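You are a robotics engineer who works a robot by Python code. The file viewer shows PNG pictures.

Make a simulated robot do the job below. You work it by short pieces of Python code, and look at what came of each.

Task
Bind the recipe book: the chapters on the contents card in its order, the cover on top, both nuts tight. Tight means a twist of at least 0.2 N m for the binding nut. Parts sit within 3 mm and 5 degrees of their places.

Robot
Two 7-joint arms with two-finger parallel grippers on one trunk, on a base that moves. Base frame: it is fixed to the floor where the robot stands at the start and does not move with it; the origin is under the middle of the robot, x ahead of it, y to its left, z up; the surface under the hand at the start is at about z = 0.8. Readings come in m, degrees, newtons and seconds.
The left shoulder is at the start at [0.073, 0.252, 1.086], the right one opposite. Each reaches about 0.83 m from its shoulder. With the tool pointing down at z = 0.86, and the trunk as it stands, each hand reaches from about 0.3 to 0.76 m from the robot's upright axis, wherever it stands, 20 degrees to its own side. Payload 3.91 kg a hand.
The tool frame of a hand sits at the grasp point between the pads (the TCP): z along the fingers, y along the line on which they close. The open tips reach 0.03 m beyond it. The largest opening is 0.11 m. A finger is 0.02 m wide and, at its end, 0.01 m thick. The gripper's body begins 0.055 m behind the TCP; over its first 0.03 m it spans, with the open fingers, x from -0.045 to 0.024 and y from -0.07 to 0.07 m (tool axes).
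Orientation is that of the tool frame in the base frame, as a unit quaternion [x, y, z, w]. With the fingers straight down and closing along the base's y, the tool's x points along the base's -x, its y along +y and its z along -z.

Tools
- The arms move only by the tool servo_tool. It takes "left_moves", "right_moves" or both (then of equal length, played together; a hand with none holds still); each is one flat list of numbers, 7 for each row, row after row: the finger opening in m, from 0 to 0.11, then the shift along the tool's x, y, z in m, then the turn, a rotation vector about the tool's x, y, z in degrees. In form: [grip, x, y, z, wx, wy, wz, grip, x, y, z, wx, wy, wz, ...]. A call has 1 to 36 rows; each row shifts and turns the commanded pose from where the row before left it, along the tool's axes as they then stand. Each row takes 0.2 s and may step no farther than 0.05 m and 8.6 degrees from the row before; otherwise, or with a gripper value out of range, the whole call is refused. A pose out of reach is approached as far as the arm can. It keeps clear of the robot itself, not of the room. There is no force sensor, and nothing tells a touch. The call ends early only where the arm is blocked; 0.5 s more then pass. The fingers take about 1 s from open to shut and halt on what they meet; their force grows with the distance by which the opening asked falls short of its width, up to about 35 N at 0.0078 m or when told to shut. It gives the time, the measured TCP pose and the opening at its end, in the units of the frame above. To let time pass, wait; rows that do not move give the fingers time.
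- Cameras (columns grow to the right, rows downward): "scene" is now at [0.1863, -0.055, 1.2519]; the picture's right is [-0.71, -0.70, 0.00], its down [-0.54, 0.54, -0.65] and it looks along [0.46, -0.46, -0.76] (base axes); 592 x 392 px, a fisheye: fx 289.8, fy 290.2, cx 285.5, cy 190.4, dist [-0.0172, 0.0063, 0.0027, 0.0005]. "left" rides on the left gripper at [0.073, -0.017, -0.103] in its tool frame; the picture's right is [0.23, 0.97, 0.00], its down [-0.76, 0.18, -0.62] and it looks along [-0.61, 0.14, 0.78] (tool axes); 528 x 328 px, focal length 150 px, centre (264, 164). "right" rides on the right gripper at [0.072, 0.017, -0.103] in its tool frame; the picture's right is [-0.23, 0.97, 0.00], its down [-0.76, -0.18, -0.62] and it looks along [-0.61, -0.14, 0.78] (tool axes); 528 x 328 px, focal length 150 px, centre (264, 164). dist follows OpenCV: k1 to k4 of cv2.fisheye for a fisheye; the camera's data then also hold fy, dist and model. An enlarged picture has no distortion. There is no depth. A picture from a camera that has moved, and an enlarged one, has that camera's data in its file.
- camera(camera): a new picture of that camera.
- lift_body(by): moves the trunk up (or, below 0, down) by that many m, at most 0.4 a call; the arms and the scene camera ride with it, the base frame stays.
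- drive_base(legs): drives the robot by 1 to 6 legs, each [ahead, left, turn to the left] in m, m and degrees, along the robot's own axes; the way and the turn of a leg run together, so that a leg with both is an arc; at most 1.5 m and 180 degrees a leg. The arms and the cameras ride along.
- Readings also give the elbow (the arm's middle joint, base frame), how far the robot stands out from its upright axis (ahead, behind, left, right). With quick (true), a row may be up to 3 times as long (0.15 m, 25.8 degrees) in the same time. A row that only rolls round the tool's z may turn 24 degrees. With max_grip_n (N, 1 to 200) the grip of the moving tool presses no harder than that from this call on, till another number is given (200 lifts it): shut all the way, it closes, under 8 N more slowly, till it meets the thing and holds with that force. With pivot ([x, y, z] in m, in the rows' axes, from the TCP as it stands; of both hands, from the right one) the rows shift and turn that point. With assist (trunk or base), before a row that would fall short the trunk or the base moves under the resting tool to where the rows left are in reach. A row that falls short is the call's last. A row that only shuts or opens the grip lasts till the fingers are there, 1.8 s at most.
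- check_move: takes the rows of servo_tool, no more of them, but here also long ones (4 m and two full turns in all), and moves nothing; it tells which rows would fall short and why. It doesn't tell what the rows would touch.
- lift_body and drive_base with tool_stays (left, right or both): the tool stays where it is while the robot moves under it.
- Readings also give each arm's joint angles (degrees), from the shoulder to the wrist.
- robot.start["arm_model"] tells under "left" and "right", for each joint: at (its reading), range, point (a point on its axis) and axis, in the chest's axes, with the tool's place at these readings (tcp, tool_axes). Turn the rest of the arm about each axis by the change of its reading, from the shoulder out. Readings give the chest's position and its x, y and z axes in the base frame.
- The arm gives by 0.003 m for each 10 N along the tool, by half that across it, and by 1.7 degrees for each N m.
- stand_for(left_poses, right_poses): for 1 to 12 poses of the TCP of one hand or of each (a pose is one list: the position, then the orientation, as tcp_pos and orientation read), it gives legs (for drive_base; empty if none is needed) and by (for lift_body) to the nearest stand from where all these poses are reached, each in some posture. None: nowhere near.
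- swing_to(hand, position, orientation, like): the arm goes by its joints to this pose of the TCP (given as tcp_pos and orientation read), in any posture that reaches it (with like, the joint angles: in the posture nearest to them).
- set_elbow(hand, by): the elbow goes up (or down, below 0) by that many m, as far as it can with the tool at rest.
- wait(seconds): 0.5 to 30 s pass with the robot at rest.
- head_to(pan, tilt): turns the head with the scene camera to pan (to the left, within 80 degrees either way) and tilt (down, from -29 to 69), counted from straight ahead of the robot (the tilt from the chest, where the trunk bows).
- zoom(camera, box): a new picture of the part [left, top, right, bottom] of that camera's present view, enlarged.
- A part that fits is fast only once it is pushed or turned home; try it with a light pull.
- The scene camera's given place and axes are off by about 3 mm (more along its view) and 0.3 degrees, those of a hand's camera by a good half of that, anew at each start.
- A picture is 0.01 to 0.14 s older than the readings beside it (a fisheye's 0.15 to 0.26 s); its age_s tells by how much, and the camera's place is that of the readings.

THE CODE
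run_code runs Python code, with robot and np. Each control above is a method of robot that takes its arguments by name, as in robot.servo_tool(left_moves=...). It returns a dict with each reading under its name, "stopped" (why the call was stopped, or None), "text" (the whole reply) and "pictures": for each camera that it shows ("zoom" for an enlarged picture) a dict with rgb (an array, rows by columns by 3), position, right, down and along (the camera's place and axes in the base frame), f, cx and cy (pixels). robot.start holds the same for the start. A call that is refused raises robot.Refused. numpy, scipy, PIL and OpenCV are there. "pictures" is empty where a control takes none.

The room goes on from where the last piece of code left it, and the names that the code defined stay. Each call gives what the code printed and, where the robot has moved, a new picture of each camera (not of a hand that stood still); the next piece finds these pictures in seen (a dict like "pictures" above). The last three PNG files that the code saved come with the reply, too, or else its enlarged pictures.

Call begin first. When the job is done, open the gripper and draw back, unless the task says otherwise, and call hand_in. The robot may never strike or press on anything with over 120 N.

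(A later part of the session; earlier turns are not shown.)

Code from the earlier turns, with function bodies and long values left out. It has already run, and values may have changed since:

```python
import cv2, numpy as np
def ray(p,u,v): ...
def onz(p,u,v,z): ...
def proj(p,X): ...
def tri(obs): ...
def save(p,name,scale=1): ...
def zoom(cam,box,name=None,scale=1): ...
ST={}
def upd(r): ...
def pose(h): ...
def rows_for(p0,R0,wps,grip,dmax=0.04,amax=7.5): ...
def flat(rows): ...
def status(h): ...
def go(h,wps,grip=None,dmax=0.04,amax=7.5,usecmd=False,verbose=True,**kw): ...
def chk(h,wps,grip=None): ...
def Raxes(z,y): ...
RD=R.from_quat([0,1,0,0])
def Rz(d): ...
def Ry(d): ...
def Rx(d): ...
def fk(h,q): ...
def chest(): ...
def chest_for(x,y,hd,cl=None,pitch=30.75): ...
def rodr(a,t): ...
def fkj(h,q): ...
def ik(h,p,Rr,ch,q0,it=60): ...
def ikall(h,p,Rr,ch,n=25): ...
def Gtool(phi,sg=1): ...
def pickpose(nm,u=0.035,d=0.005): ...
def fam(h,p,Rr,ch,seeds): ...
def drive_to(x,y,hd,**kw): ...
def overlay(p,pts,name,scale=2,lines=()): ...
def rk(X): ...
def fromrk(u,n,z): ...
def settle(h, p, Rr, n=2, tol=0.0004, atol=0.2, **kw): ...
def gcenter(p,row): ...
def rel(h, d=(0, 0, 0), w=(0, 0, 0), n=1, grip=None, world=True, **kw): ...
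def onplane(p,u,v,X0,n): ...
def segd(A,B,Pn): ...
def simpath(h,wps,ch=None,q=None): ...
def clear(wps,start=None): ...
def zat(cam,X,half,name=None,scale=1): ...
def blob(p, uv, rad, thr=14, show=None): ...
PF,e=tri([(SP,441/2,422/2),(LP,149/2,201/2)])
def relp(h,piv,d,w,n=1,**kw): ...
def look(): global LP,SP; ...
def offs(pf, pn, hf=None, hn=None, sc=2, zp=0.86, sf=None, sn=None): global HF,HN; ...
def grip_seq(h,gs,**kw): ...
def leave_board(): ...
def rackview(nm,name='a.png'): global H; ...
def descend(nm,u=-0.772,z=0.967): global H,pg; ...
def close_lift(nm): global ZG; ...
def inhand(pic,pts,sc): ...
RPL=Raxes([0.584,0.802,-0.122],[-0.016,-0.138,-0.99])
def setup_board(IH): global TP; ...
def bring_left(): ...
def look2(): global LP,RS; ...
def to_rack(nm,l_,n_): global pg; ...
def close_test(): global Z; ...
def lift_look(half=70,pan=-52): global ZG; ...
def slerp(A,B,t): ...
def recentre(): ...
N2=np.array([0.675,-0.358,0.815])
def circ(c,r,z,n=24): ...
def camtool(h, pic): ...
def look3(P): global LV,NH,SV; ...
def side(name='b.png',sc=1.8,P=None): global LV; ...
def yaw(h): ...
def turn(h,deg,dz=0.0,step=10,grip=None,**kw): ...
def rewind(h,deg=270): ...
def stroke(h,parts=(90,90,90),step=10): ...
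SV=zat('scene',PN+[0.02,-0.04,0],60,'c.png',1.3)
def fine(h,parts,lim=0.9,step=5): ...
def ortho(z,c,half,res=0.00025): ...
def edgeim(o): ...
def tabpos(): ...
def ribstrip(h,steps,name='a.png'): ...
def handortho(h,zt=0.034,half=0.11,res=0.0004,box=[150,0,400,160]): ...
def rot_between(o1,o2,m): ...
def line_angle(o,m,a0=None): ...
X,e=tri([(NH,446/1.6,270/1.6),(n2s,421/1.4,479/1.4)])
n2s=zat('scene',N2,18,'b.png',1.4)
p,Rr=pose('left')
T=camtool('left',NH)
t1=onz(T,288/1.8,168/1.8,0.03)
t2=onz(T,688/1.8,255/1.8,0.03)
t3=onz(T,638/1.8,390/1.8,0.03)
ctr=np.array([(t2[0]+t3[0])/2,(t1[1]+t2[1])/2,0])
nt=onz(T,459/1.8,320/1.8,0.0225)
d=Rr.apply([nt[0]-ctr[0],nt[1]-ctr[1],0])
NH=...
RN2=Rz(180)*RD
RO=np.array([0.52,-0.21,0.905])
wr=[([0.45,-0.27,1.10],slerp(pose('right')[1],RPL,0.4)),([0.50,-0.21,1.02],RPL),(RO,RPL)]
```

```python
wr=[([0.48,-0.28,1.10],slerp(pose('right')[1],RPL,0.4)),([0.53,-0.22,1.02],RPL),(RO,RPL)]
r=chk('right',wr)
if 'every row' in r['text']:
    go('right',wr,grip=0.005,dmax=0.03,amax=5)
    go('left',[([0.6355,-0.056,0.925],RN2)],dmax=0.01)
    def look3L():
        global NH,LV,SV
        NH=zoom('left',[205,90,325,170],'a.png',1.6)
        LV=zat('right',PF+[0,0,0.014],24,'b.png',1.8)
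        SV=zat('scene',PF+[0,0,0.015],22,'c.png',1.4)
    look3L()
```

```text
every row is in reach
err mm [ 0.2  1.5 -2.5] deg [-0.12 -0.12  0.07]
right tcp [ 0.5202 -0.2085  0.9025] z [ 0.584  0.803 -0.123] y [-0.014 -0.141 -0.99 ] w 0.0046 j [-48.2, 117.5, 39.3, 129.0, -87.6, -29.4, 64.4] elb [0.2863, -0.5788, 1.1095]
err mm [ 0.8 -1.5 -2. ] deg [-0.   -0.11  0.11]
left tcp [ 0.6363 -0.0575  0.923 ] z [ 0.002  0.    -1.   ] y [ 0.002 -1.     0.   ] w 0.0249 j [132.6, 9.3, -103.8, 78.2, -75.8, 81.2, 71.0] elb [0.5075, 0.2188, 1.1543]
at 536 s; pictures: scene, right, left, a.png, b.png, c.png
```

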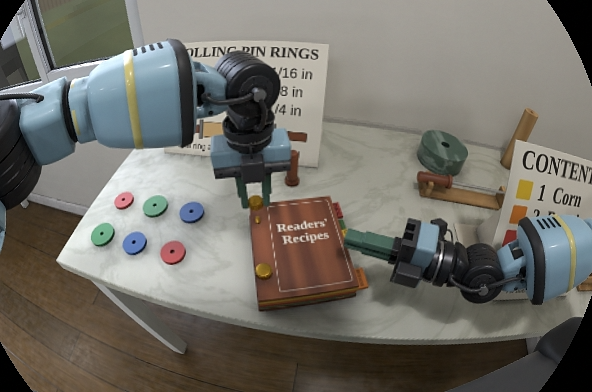

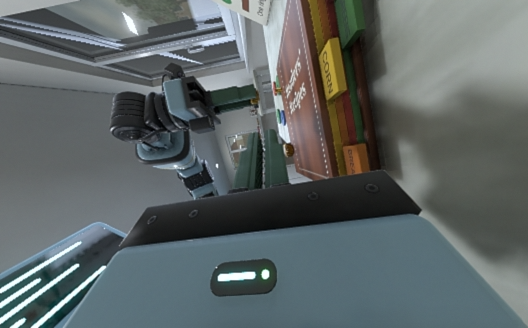

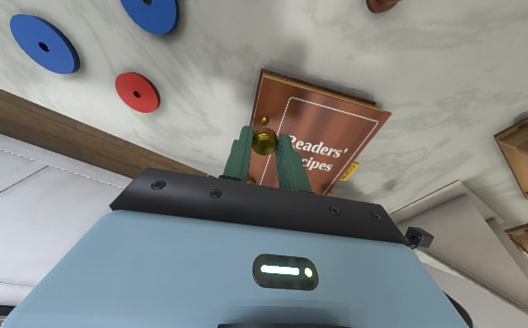

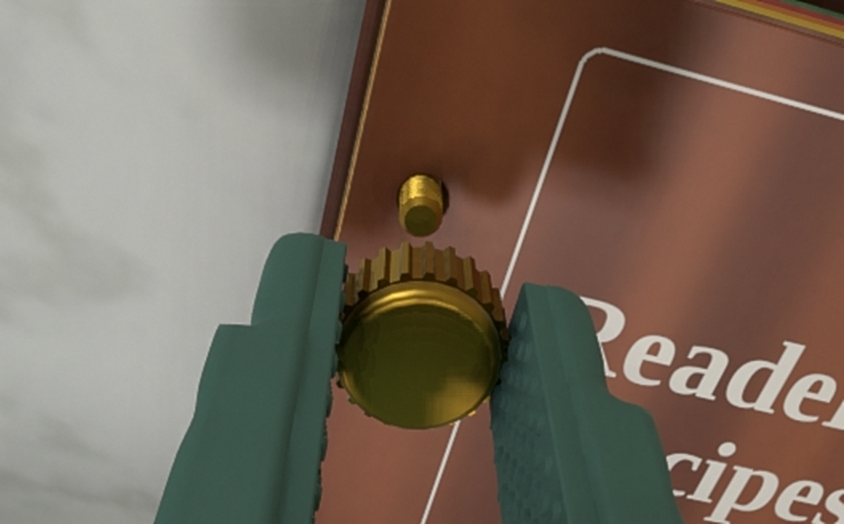

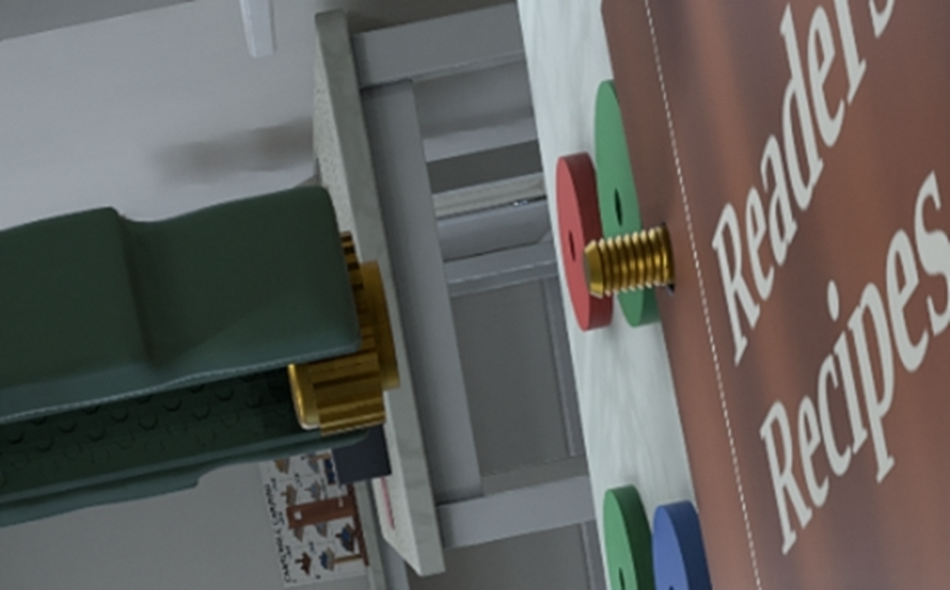

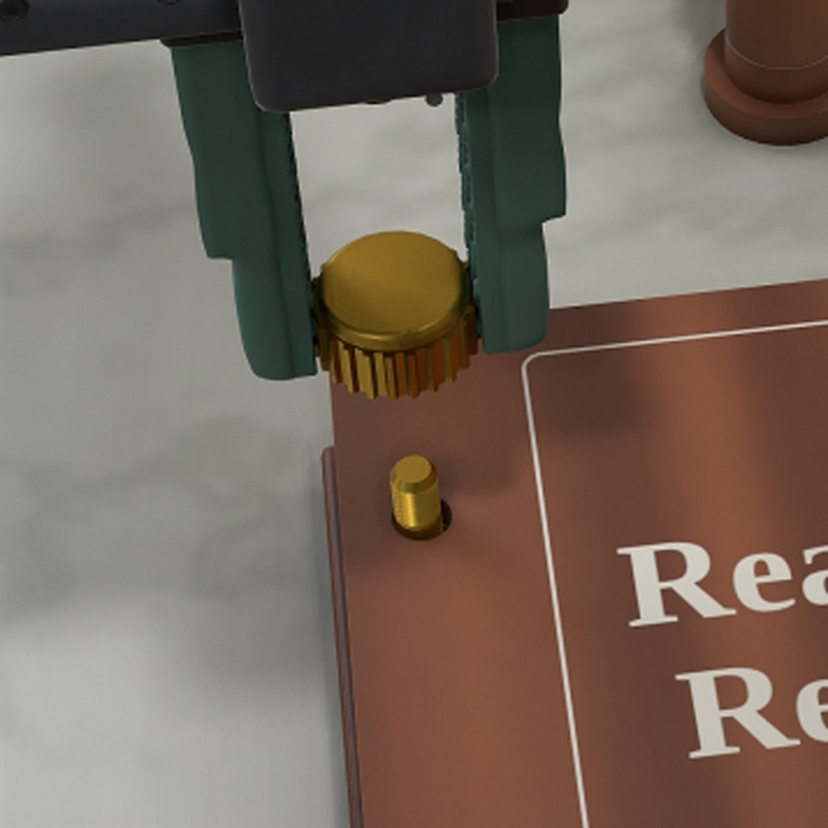

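```python
def offset_nut(rv_post,rv_nut,h_post=None,h_nut=None,s_post=None,s_nut=None):
    rows=[];rhs=[]
    dv=PF-LV['position']; dv[2]=0; dv/=np.linalg.norm(dv)
    A=onplane(LV,rv_post[0]/1.8,rv_post[1]/1.8,PF,dv); B=onplane(LV,rv_nut[0]/1.8,rv_nut[1]/1.8,PF,dv); gap=B[2]-A[2]
    n=np.array([dv[1],-dv[0]]); rows.append(n); rhs.append(n@(A-B)[:2]); print('gap mm',round(gap*1000,1),'post z',A[2].round(4))
    if h_post:
        p,Rr=pose('left'); T=camtool('left',NH); zt=0.0215
        nt=onz(T,h_nut[0]/1.6,h_nut[1]/1.6,zt); pt=onz(T,h_post[0]/1.6,h_post[1]/1.6,zt+0.0145+gap); d=Rr.apply(pt-nt)
        dv=PF-NH['position']; dv=dv[:2]/np.linalg.norm(dv[:2]); n=np.array([dv[1],-dv[0]]); rows.append(n); rhs.append(n@d[:2]); print('hand diff',(d*1000).round(1))
    if s_post:
        d=onz(SV,s_post[0]/1.4,s_post[1]/1.4,0.860)-onz(SV,s_nut[0]/1.4,s_nut[1]/1.4,0.860+gap+0.0145)
        dv=PF-SV['position']; dv=dv[:2]/np.linalg.norm(dv[:2]); n=np.array([dv[1],-dv[0]]); rows.append(n); rhs.append(n@d[:2]); print('scene diff',(d*1000).round(1))
    sol=np.linalg.lstsq(np.array(rows),np.array(rhs),rcond=None)[0]; print('need mm',(sol*1000).round(2),'res',((np.array(rows)@sol-rhs)*1000).round(2)); return sol,gap
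sol,gap=offset_nut((590,270),(388,324),(421,220),(419,354),(414,469),(395,290))
```

```text
gap mm 31.5 post z 0.8572
hand diff [  0.8  -0.2 -46. ]
scene diff [  1.7  -0.  -46. ]
need mm [ 1.84 -0.02] res [-0.01 -0.02 -0.02]
at 536 s; pictures: none, as the robot has not moved
```

```python
rel('left',[0.0018,0,-0.0275],n=5)
look3L()
```

```text
left moved mm [  1.4   1.5 -27.2] deg [0. 0. 0.] at [ 0.6377 -0.056   0.8958] w 0.0249 stop None
at 537 s; pictures: scene, left, a.png, b.png, c.png
```

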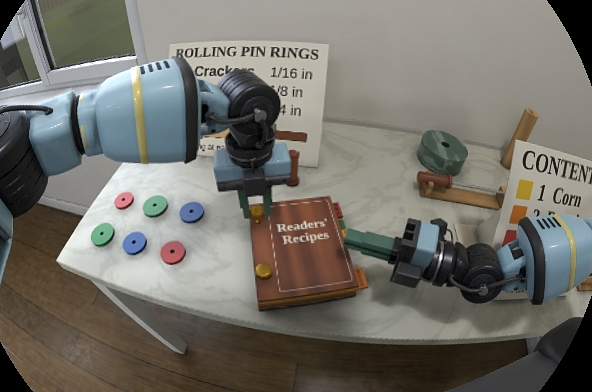

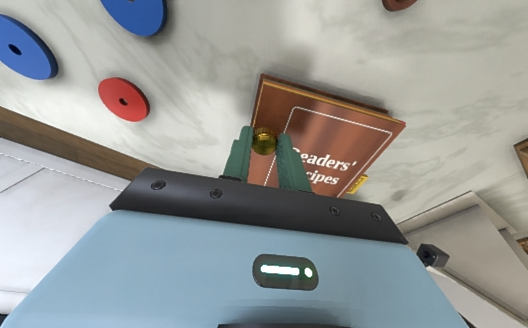

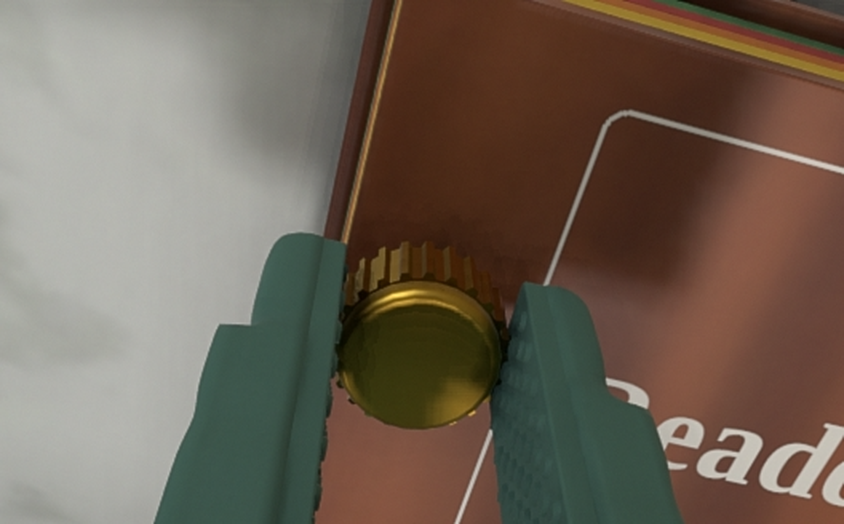

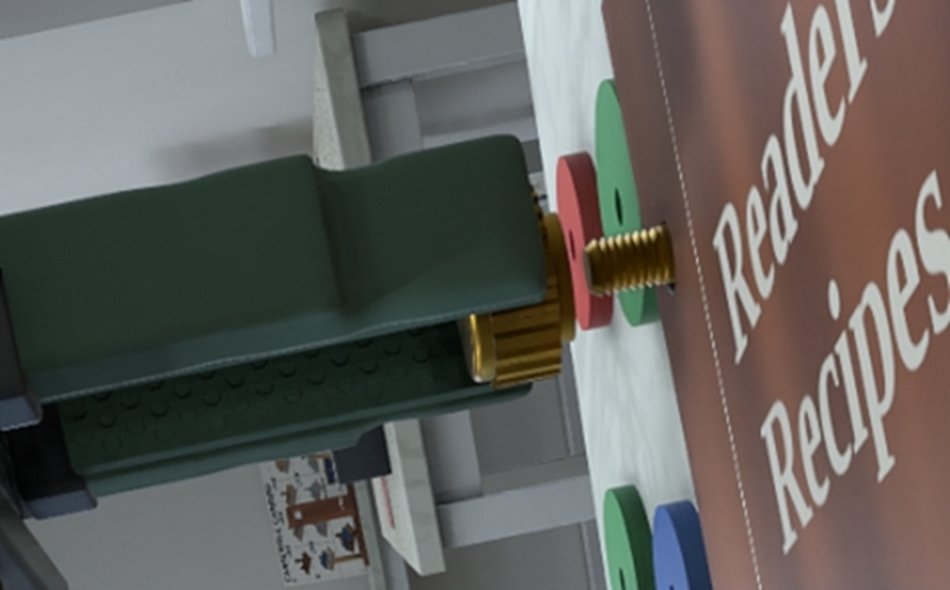

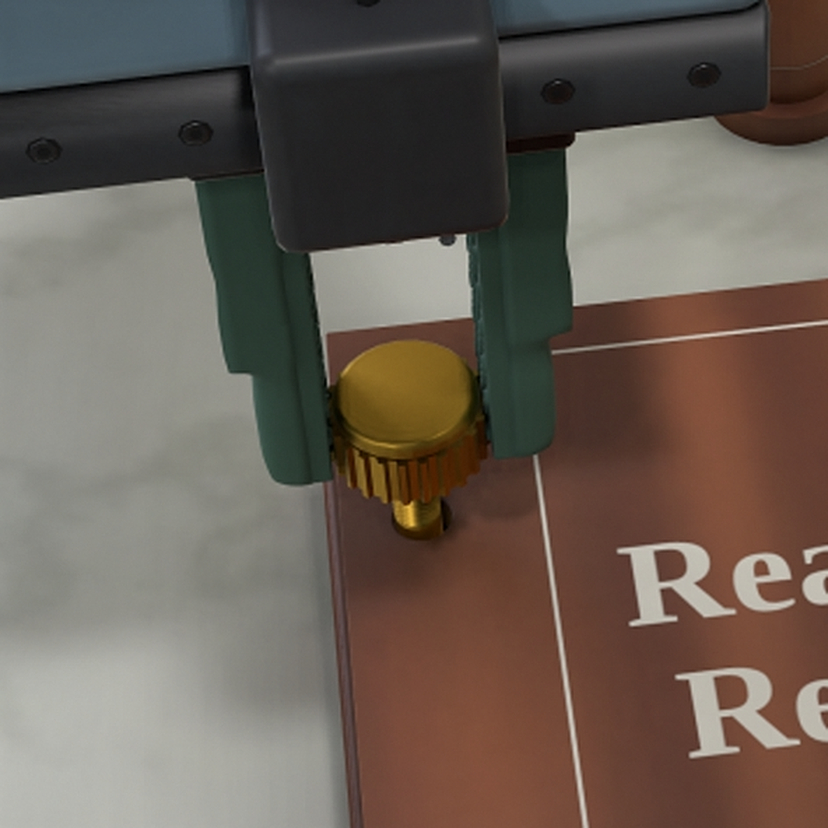

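```python
sol,gap=offset_nut((590,269),(564.5,276.5),s_post=(414,469),s_nut=(408,398))
def sideR(name='b.png',sc=1.8):
    global LV
    LV=zat('right',PF+[0,0,0.002],18,name,sc)
if np.linalg.norm(sol)<0.0012:
    rel('left',[sol[0]*0.7,sol[1]*0.7,-0.0015],n=1)
    rel('left',[0,0,-0.0075],n=6)
    sideR('a.png')
    rel('left',[0,0,-0.003],n=3)
    sideR('b.png'); status('left')
```

```text
gap mm 4.0 post z 0.8572
scene diff [  0.3   0.2 -18.5]
need mm [0.43 0.24] res [ 0. -0.]
left moved mm [-0.3 -0.9 -0.9] deg [0.11 0.   0.  ] at [ 0.6374 -0.0569  0.8949] w 0.0249 stop None
left moved mm [-0.3  0.1 -7.5] deg [0. 0. 0.] at [ 0.6371 -0.0568  0.8874] w 0.0249 stop None
left moved mm [ 0.8  0.  -2. ] deg [-0.11  0.11  0.  ] at [ 0.6379 -0.0568  0.8854] w 0.0249 stop None
left tcp [ 0.6379 -0.0568  0.8854] z [ 0.  0. -1.] y [ 0.002 -1.     0.   ] w 0.0249 j [129.1, 9.0, -105.5, 77.7, -78.4, 78.2, 71.1] elb [0.5127, 0.2179, 1.1292]
at 540 s; pictures: scene, left, a.png, b.png
```

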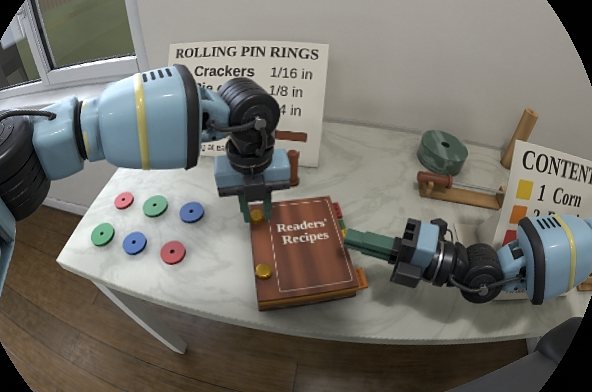

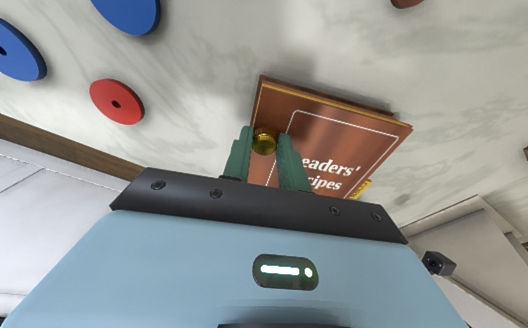

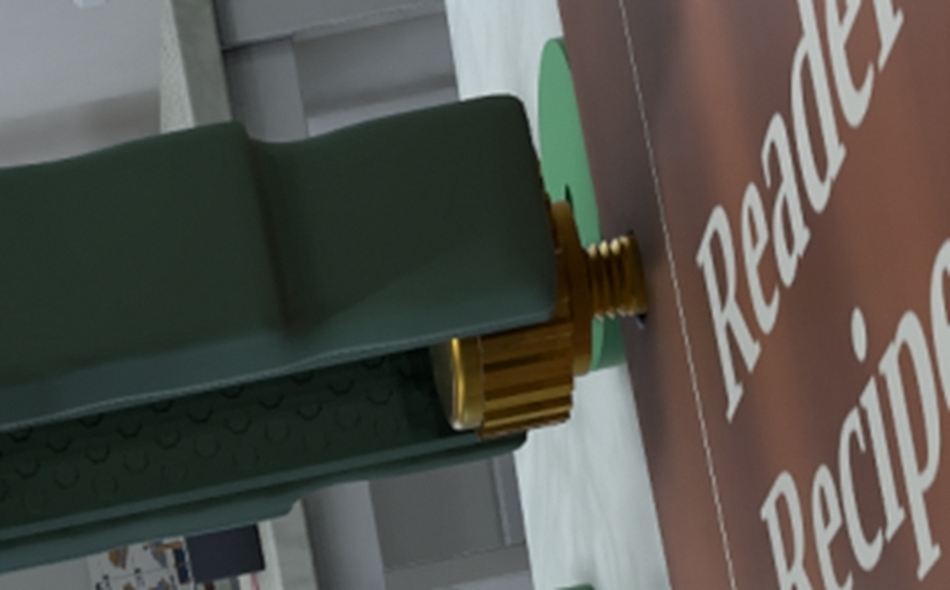

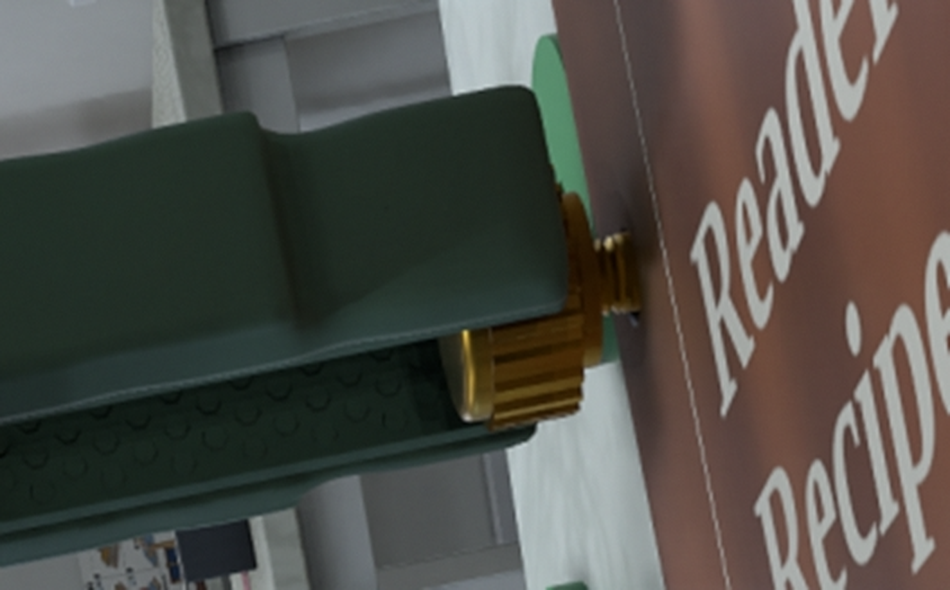

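```python
rel('left',[0,0,-0.0012],n=1)
sideR('a.png')
turn('left',90,step=10)
turn('left',110,step=10)
sideR('b.png')
SV=zat('scene',PF+[-0.02,-0.03,0],55,'c.png',1.3)
```

```text
left moved mm [0. 0. 0.] deg [0. 0. 0.] at [ 0.6379 -0.0568  0.8854] w 0.0249 stop None
left turn 90 lag -0.11 tcp [0.635, -0.0587, 0.8858] zaxis [-0.003 -0.006 -1.   ] w 0.0249 j7 -18.2 stop None
left turn 110 lag -0.04 tcp [0.6357, -0.0562, 0.885] zaxis [-0.004  0.001 -1.   ] w 0.0249 j7 -127.9 stop None
at 545 s; pictures: scene, left, a.png, b.png, c.png
```

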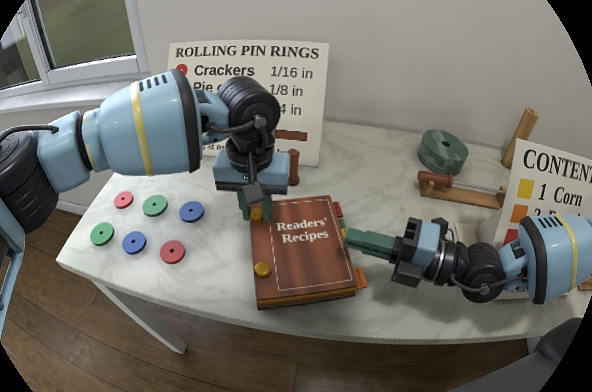

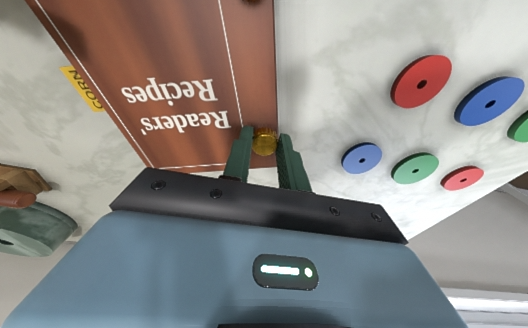

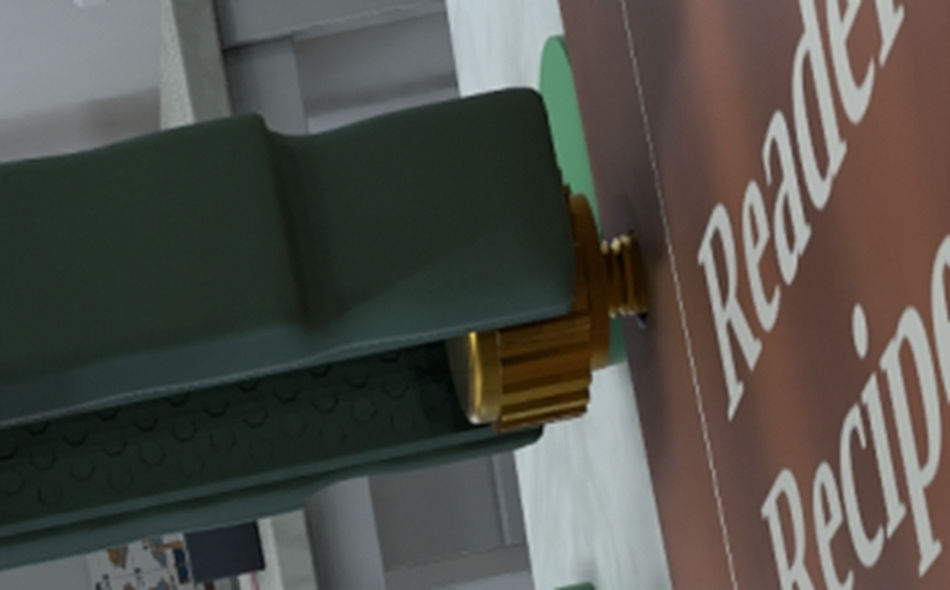

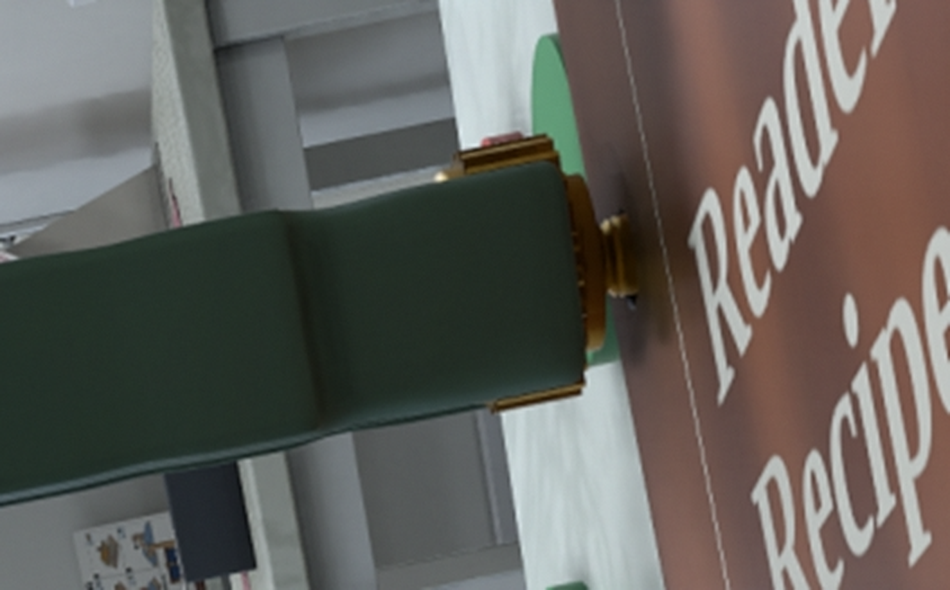

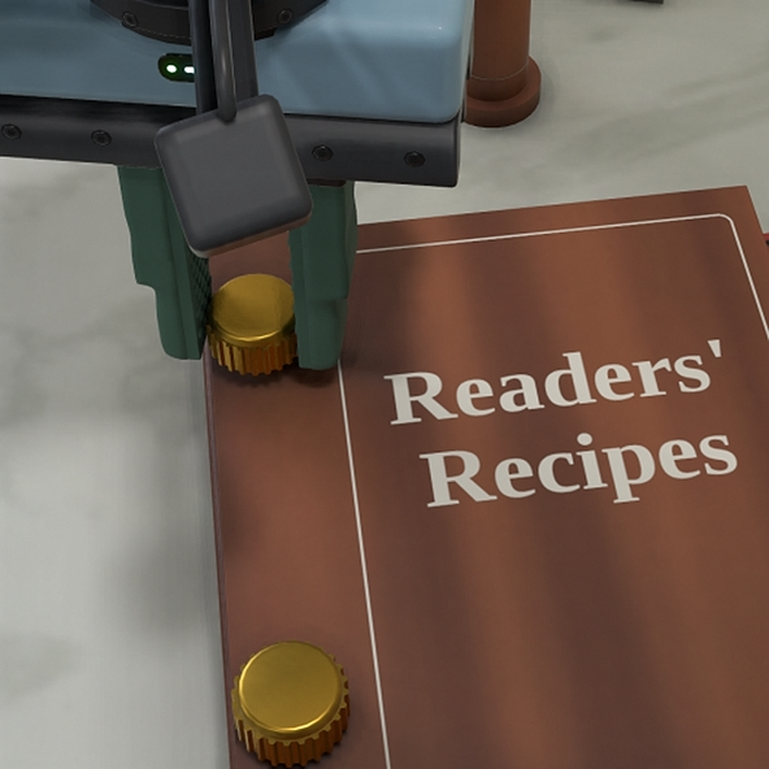

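```python
grip_seq('left',[0.032,0.040])
NH=zoom('left',[215,105,315,175],'a.png',1.5)
turn('left',-180,step=18)
NH2=zoom('left',[215,105,315,175],'b.png',1.5)
turn('left',-90,step=18)
NH3=zoom('left',[215,105,315,175],'c.png',1.5)
status('left')
```

```text
left w 0.0401 at [0.6376, -0.0579, 0.8834] None
left turn -180 lag 0.23 tcp [0.6382, -0.0559, 0.8844] zaxis [ 0.002 -0.002 -1.   ] w 0.0401 j7 51.5 stop None
left turn -90 lag -0.3 tcp [0.6368, -0.058, 0.8834] zaxis [-0.    -0.003 -1.   ] w 0.0401 j7 140.0 stop None
left tcp [ 0.6368 -0.058   0.8834] z [-0.    -0.003 -1.   ] y [ 0.939 -0.344  0.   ] w 0.0401 j [133.1, 8.1, -110.6, 77.9, -73.4, 74.5, 140.0] elb [0.5102, 0.2176, 1.1488]
at 550 s; pictures: scene, left, a.png, b.png, c.png
```

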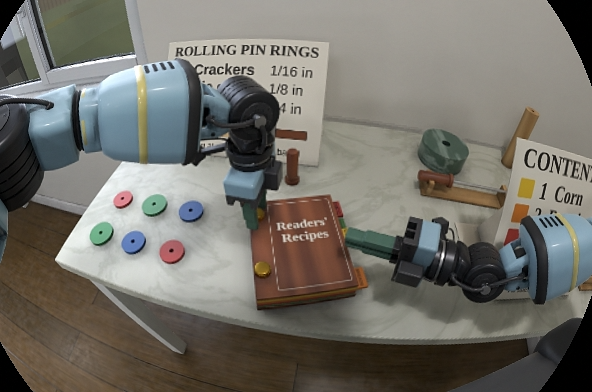

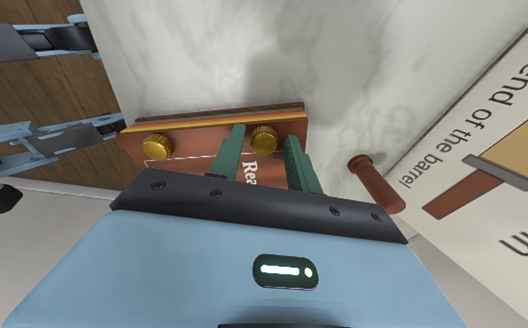

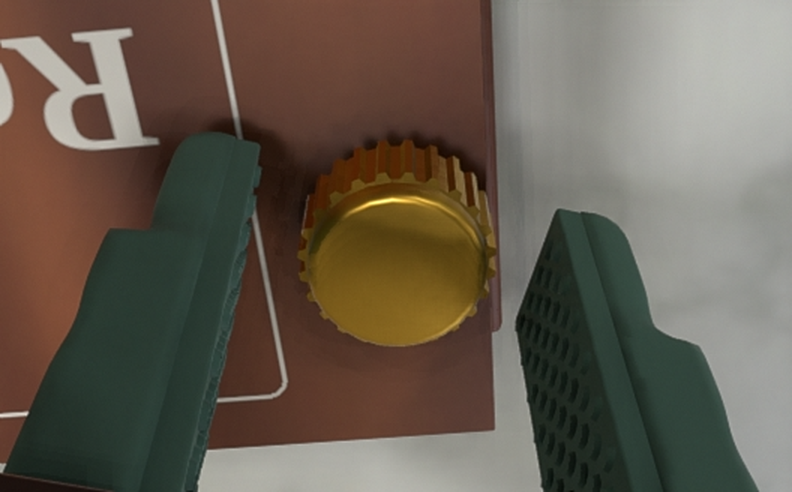

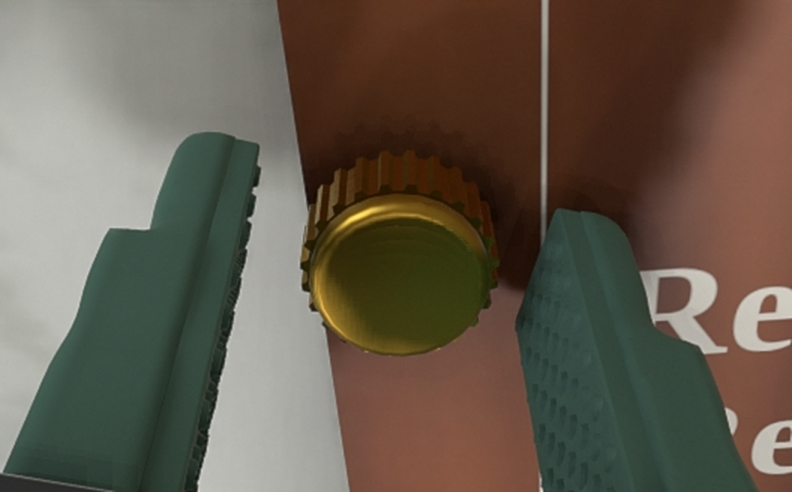

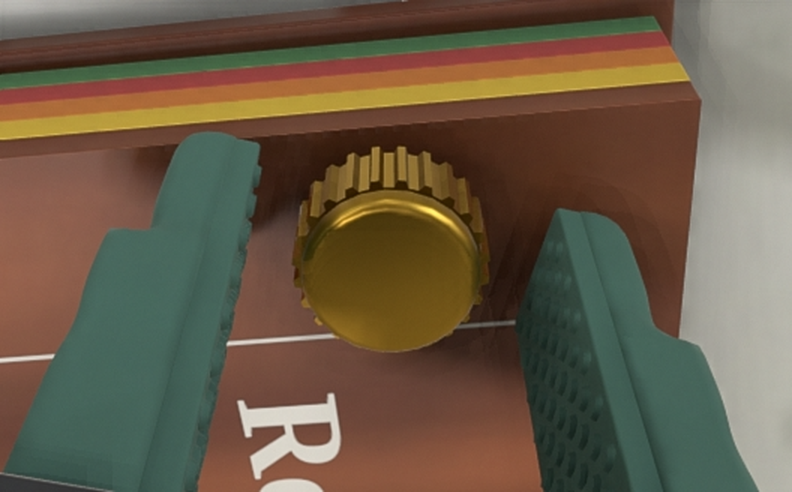

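```python
rel('left',[0,-0.0007,0],world=False,n=1)
grip_seq('left',[0.030]); grip_seq('left',[0.0,0.0])
stroke('left',parts=(100,95,95),step=12)
sideR('a.png')
grip_seq('left',[0.032,0.040]); turn('left',-290,step=18)
rel('left',[0,0,-0.001],n=1)
NH=zoom('left',[215,105,315,175],'c.png',1.5)
grip_seq('left',[0.030]); grip_seq('left',[0.0,0.0])
stroke('left',parts=(100,95,95),step=12)
sideR('b.png'); status('left')
```

```text
left moved mm [ 0.1  1.3 -0.7] deg [-0.   -0.   -0.25] at [ 0.6369 -0.0567  0.8827] w 0.0401 stop None
left w 0.0297 at [0.6369, -0.0567, 0.8828] None
left w 0.0248 at [0.6372, -0.0567, 0.8828] None
left turn 100 lag 0.23 tcp [0.6373, -0.0569, 0.8825] zaxis [-0.002  0.001 -1.   ] w 0.0248 j7 41.1 stop None
   total lag 0.23
left turn 95 lag -0.1 tcp [0.6382, -0.0562, 0.8831] zaxis [-0.002 -0.001 -1.   ] w 0.0248 j7 -53.3 stop None
   total lag 0.13
left turn 95 lag -0.01 tcp [0.6368, -0.057, 0.8823] zaxis [ 0.001 -0.004 -1.   ] w 0.0248 j7 -148.1 stop None
   total lag 0.12
left w 0.0401 at [0.637, -0.0557, 0.8841] None
left turn -290 lag 0.04 tcp [0.6371, -0.0565, 0.8831] zaxis [ 0.005  0.003 -1.   ] w 0.0401 j7 139.5 stop None
left moved mm [ 0.6  0.9 -1. ] deg [-0.23  0.12  0.09] at [ 0.6377 -0.0556  0.8821] w 0.0401 stop None
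left w 0.0299 at [0.6377, -0.0556, 0.882] None
left w 0.0243 at [0.6378, -0.0556, 0.882] None
left turn 100 lag 0.08 tcp [0.6379, -0.056, 0.8817] zaxis [ 0.001 -0.004 -1.   ] w 0.0243 j7 41.1 stop None
   total lag 0.08
left turn 95 lag -0.36 tcp [0.6386, -0.0556, 0.8814] zaxis [-0.005 -0.003 -1.   ] w 0.0243 j7 -53.7 stop None
   total lag -0.28
left turn 95 lag -0.01 tcp [0.638, -0.0562, 0.8822] zaxis [-0.005  0.004 -1.   ] w 0.0242 j7 -148.5 stop None
   total lag -0.29
left tcp [ 0.638  -0.0562  0.8822] z [-0.005  0.004 -1.   ] y [ 0.649  0.76  -0.   ] w 0.0242 j [126.4, 10.1, -98.1, 78.1, -83.5, 84.2, -148.5] elb [0.5174, 0.2247, 1.1004]
at 572 s; pictures: scene, left, a.png, c.png, b.png
```

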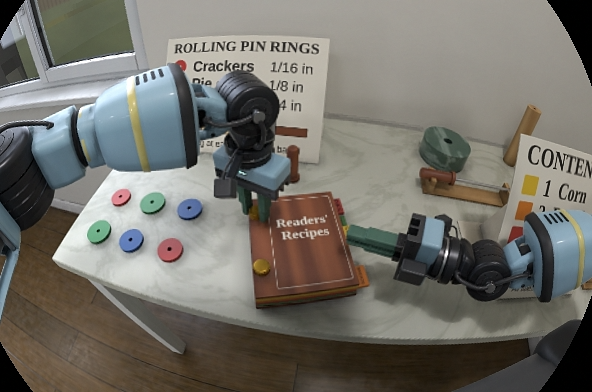

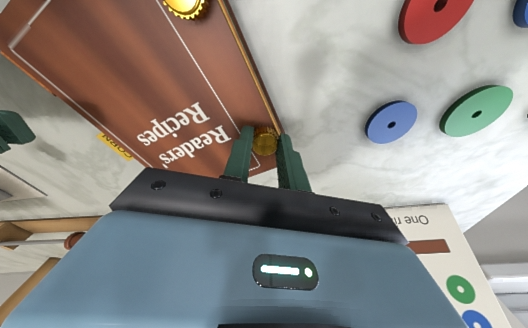

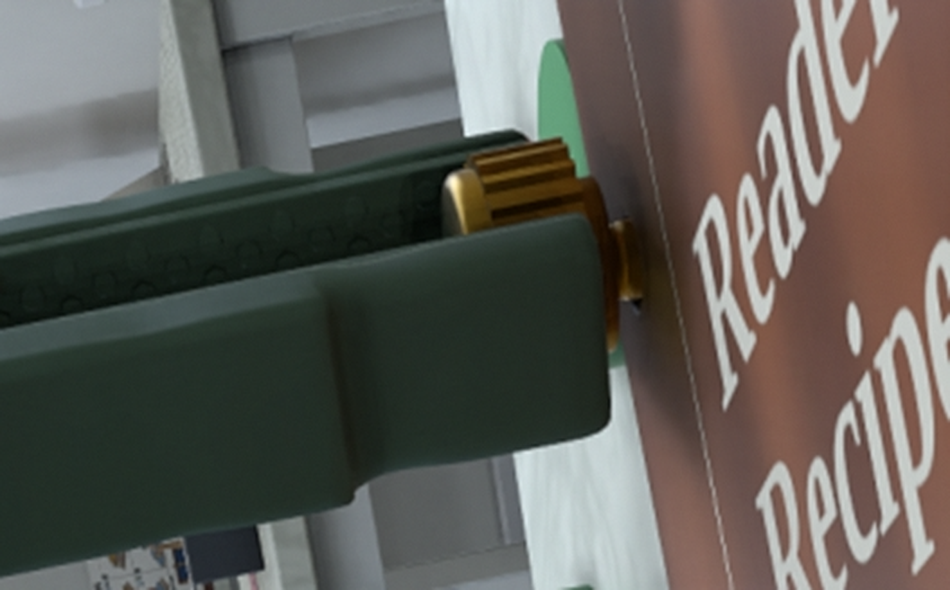

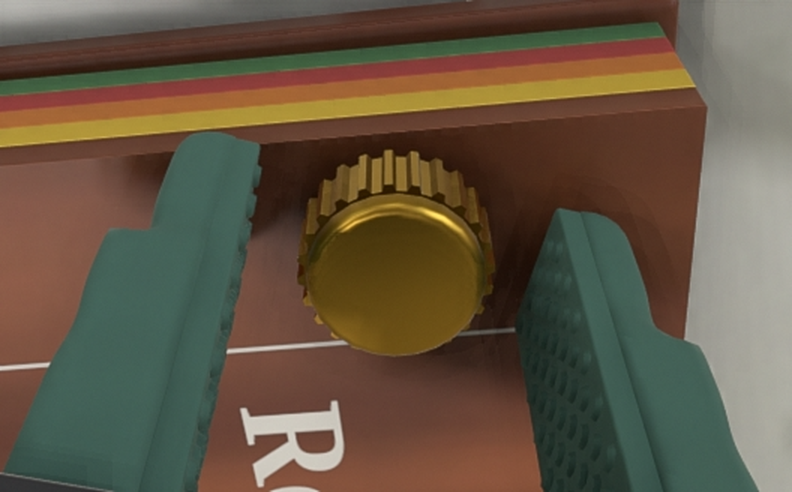

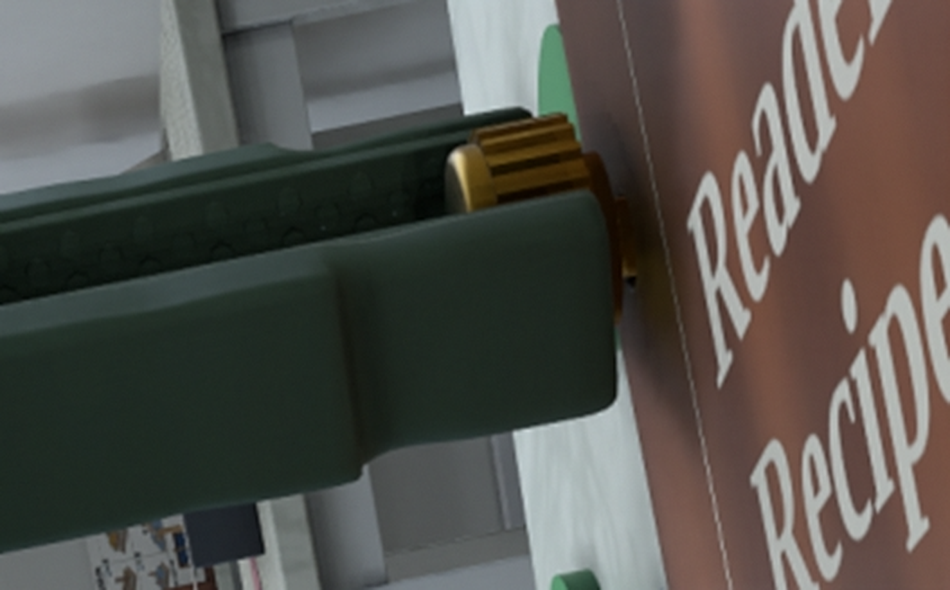

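```python
status('left'); status('right')
```

```text
left tcp [ 0.638  -0.0562  0.8822] z [-0.005  0.004 -1.   ] y [ 0.649  0.76  -0.   ] w 0.0242 j [126.4, 10.1, -98.1, 78.1, -83.5, 84.2, -148.5] elb [0.5174, 0.2247, 1.1004]
right tcp [ 0.5187 -0.2102  0.904 ] z [ 0.582  0.804 -0.123] y [-0.016 -0.14  -0.99 ] w 0.0046 j [-41.3, 116.5, 36.7, 131.6, -85.1, -28.0, 64.0] elb [0.2791, -0.5822, 1.1011]
at 572 s; pictures: none, as the robot has not moved
```

```python
grip_seq('left',[0.032,0.040]); turn('left',-290,step=18)
z=zoom('left',[215,105,315,175],'c.png',1.5)
sideR('b.png')
```

```text
left w 0.0403 at [0.6375, -0.0567, 0.8821] None
left turn -290 lag -0.12 tcp [0.6366, -0.0567, 0.8802] zaxis [ 0.002 -0.003 -1.   ] w 0.0403 j7 139.7 stop None
at 578 s; pictures: scene, left, c.png, b.png
```

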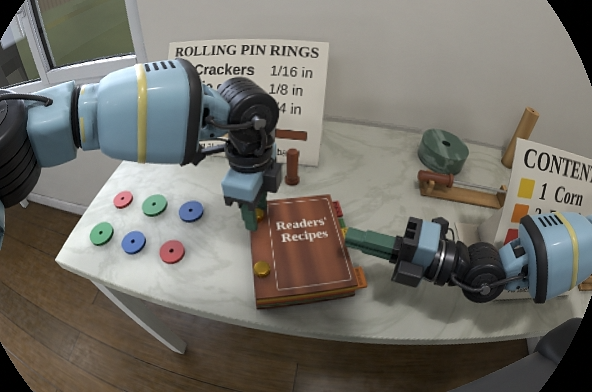

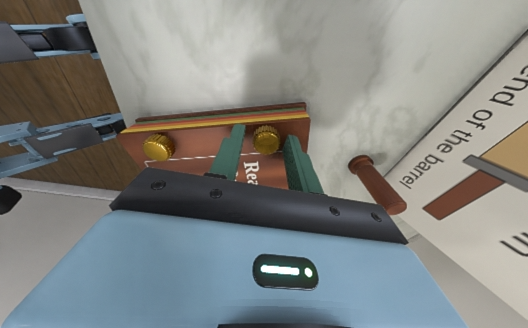

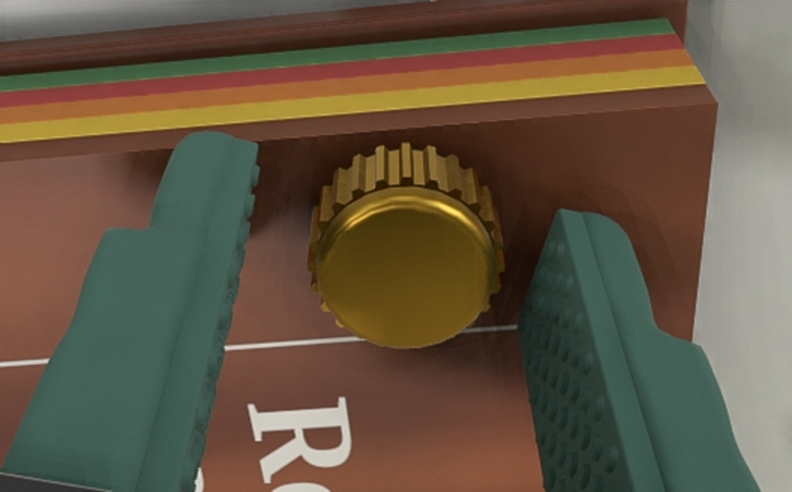

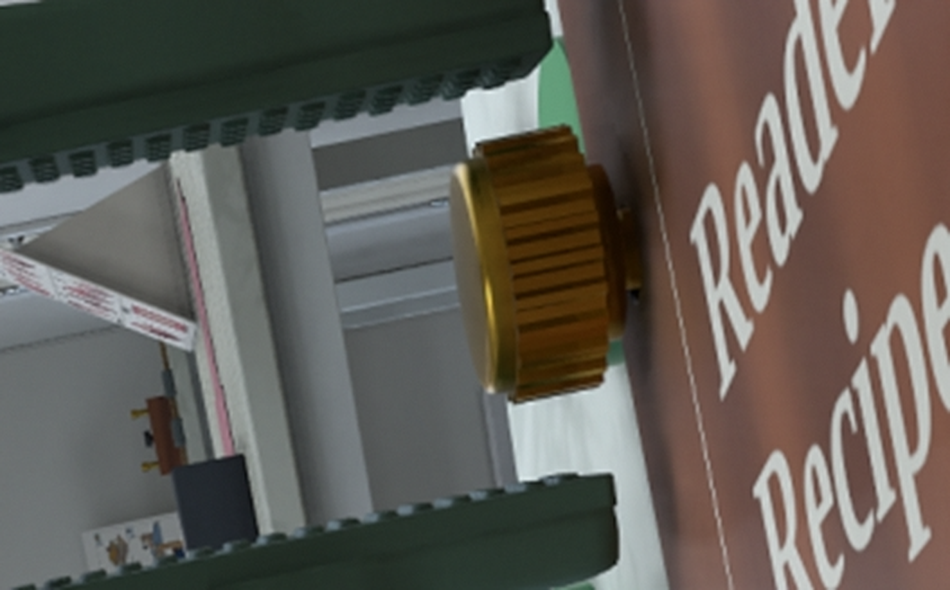

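```python
upd(robot.servo_tool(left_moves=[0.040,0.0002,0.0009,-0.0005,0,0,0]))
grip_seq('left',[0.030]); grip_seq('left',[0.0,0.0])
print(stroke('left',parts=(100,95,95),step=12))
sideR('b.png')
```

```text
left w 0.0305 at [0.6384, -0.0565, 0.8814] None
left w 0.0247 at [0.6386, -0.0565, 0.8814] None
left turn 100 lag -0.13 tcp [0.6386, -0.0564, 0.8811] zaxis [-0.001 -0.004 -1.   ] w 0.0247 j7 40.5 stop None
   total lag -0.13
left turn 95 lag 0.0 tcp [0.6384, -0.0563, 0.882] zaxis [-0.001  0.002 -1.   ] w 0.0247 j7 -54.2 stop None
   total lag -0.12
left turn 95 lag 0.1 tcp [0.6383, -0.0564, 0.8816] zaxis [-0.002  0.005 -1.   ] w 0.0247 j7 -148.6 stop None
   total lag -0.02
False
at 586 s; pictures: scene, left, b.png
```

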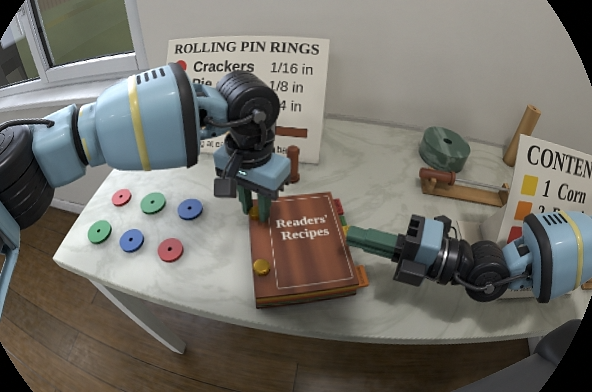

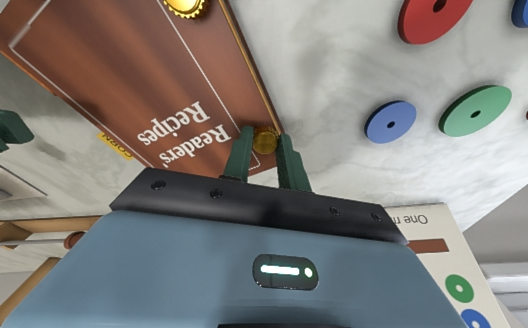

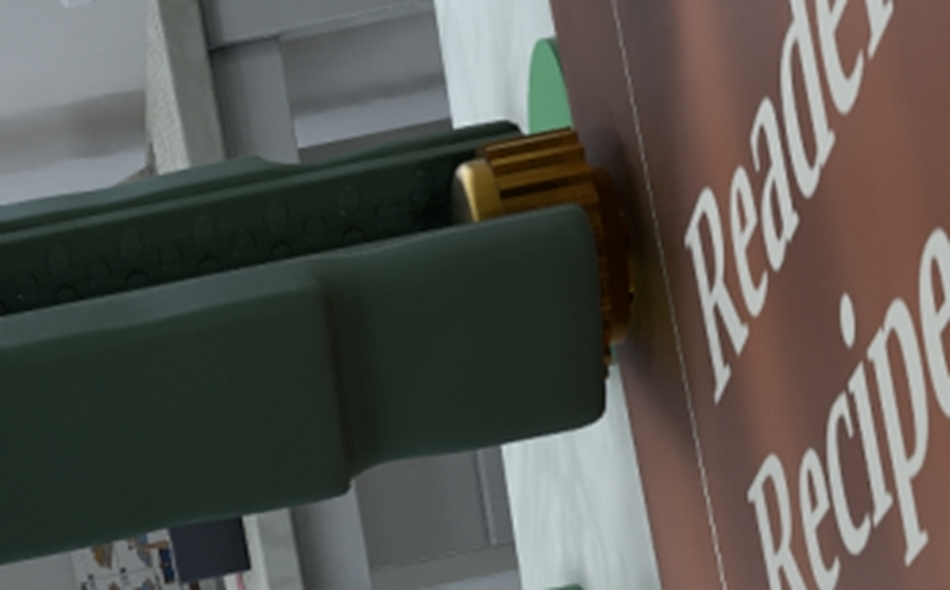

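```python
grip_seq('left',[0.032,0.040]); turn('left',-290,step=18)
z=zoom('left',[215,105,315,175],'c.png',1.5)
sideR('b.png')
```

```text
left w 0.0395 at [0.6398, -0.0559, 0.8818] None
left turn -290 lag 0.29 tcp [0.6382, -0.0564, 0.8839] zaxis [-0.001 -0.006 -1.   ] w 0.0395 j7 137.8 stop None
at 591 s; pictures: scene, left, c.png, b.png
```

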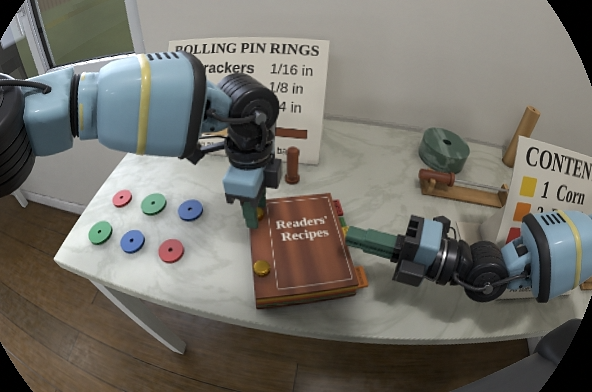

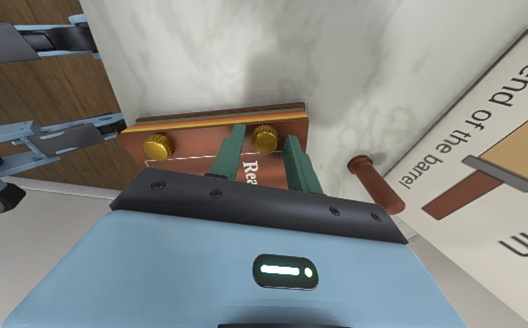

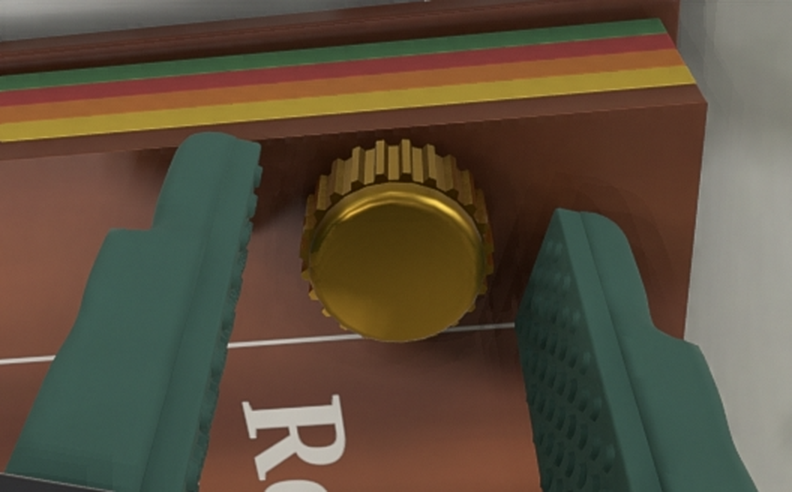

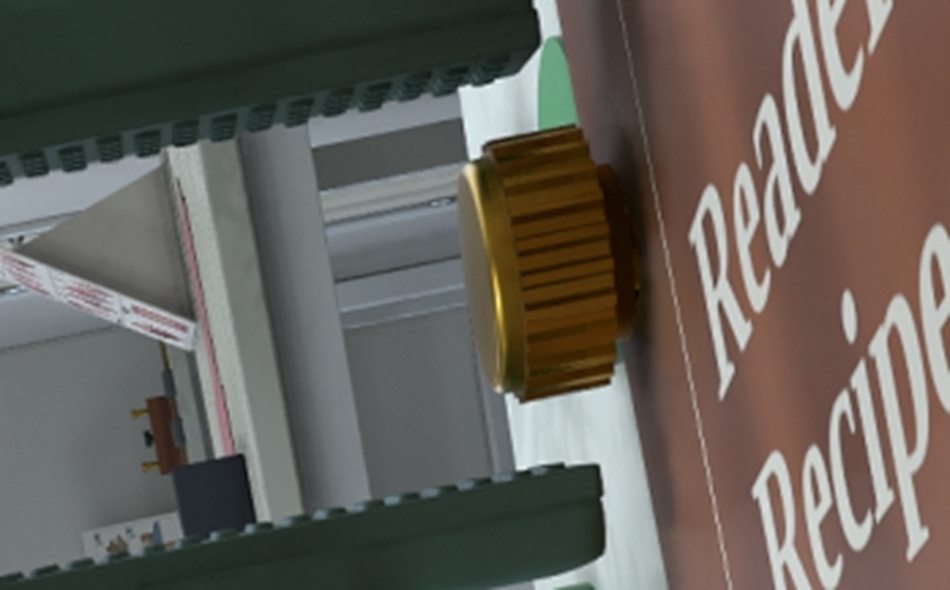

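```python
def bookshift(ref):
    p=zat('right',PF+[0,0,0.002],18)
    a=cv2.cvtColor(ref['rgb'],cv2.COLOR_RGB2GRAY).astype(np.float32); b=cv2.cvtColor(p['rgb'],cv2.COLOR_RGB2GRAY).astype(np.float32)
    H,W=a.shape
    x0,x1,y0,y1=int(W*0.76),int(W*0.93),int(H*0.25),int(H*0.8)
    m=cv2.matchTemplate(b,a[y0:y1,x0:x1],cv2.TM_CCOEFF_NORMED); _,mx,_,loc=cv2.minMaxLoc(m)
    return (loc[0]-x0,loc[1]-y0,round(mx,2))
REF=LV
upd(robot.servo_tool(left_moves=[0.040,0,0,0.0007,0,0,0]))
grip_seq('left',[0.030]); grip_seq('left',[0.0,0.0])
print(bookshift(REF))
TOT=1070
for d in (80,60,50,40,30,30):
    r=turn('left',d,dz=0.00125*d/360,step=10); TOT+=d
    s=bookshift(REF); print(TOT,s)
    if r['stopped'] or abs(s[1])>20 or s[2]<0.6: break
sideR('b.png')
```

```text
left w 0.0296 at [0.6393, -0.0563, 0.8827] None
left w 0.0246 at [0.6395, -0.0563, 0.8827] None
(0, 1, 0.98)
left turn 80 lag 0.15 tcp [0.6387, -0.0566, 0.8808] zaxis [ 0. -0. -1.] w 0.0246 j7 60.1 stop None
1150 (1, 1, 0.99)
left turn 60 lag -0.25 tcp [0.6385, -0.0567, 0.8806] zaxis [ 0. -0. -1.] w 0.0246 j7 0.7 stop None
1210 (-1, -5, 0.99)
left turn 50 lag 0.21 tcp [0.6382, -0.0568, 0.8805] zaxis [ 0.001  0.003 -1.   ] w 0.0246 j7 -48.6 stop None
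1260 (0, 2, 0.99)
left turn 40 lag -0.29 tcp [0.6382, -0.0569, 0.8804] zaxis [-0.     0.002 -1.   ] w 0.0246 j7 -88.5 stop None
1300 (0, 3, 0.97)
left turn 30 lag -0.01 tcp [0.6383, -0.0574, 0.8825] zaxis [ 0.     0.002 -1.   ] w 0.0247 j7 -118.7 stop None
1330 (0, -9, 0.99)
left turn 30 lag 0.21 tcp [0.6381, -0.0571, 0.8827] zaxis [-0.002  0.001 -1.   ] w 0.0246 j7 -148.4 stop None
1360 (0, 1, 0.98)
at 601 s; pictures: scene, left, b.png
```

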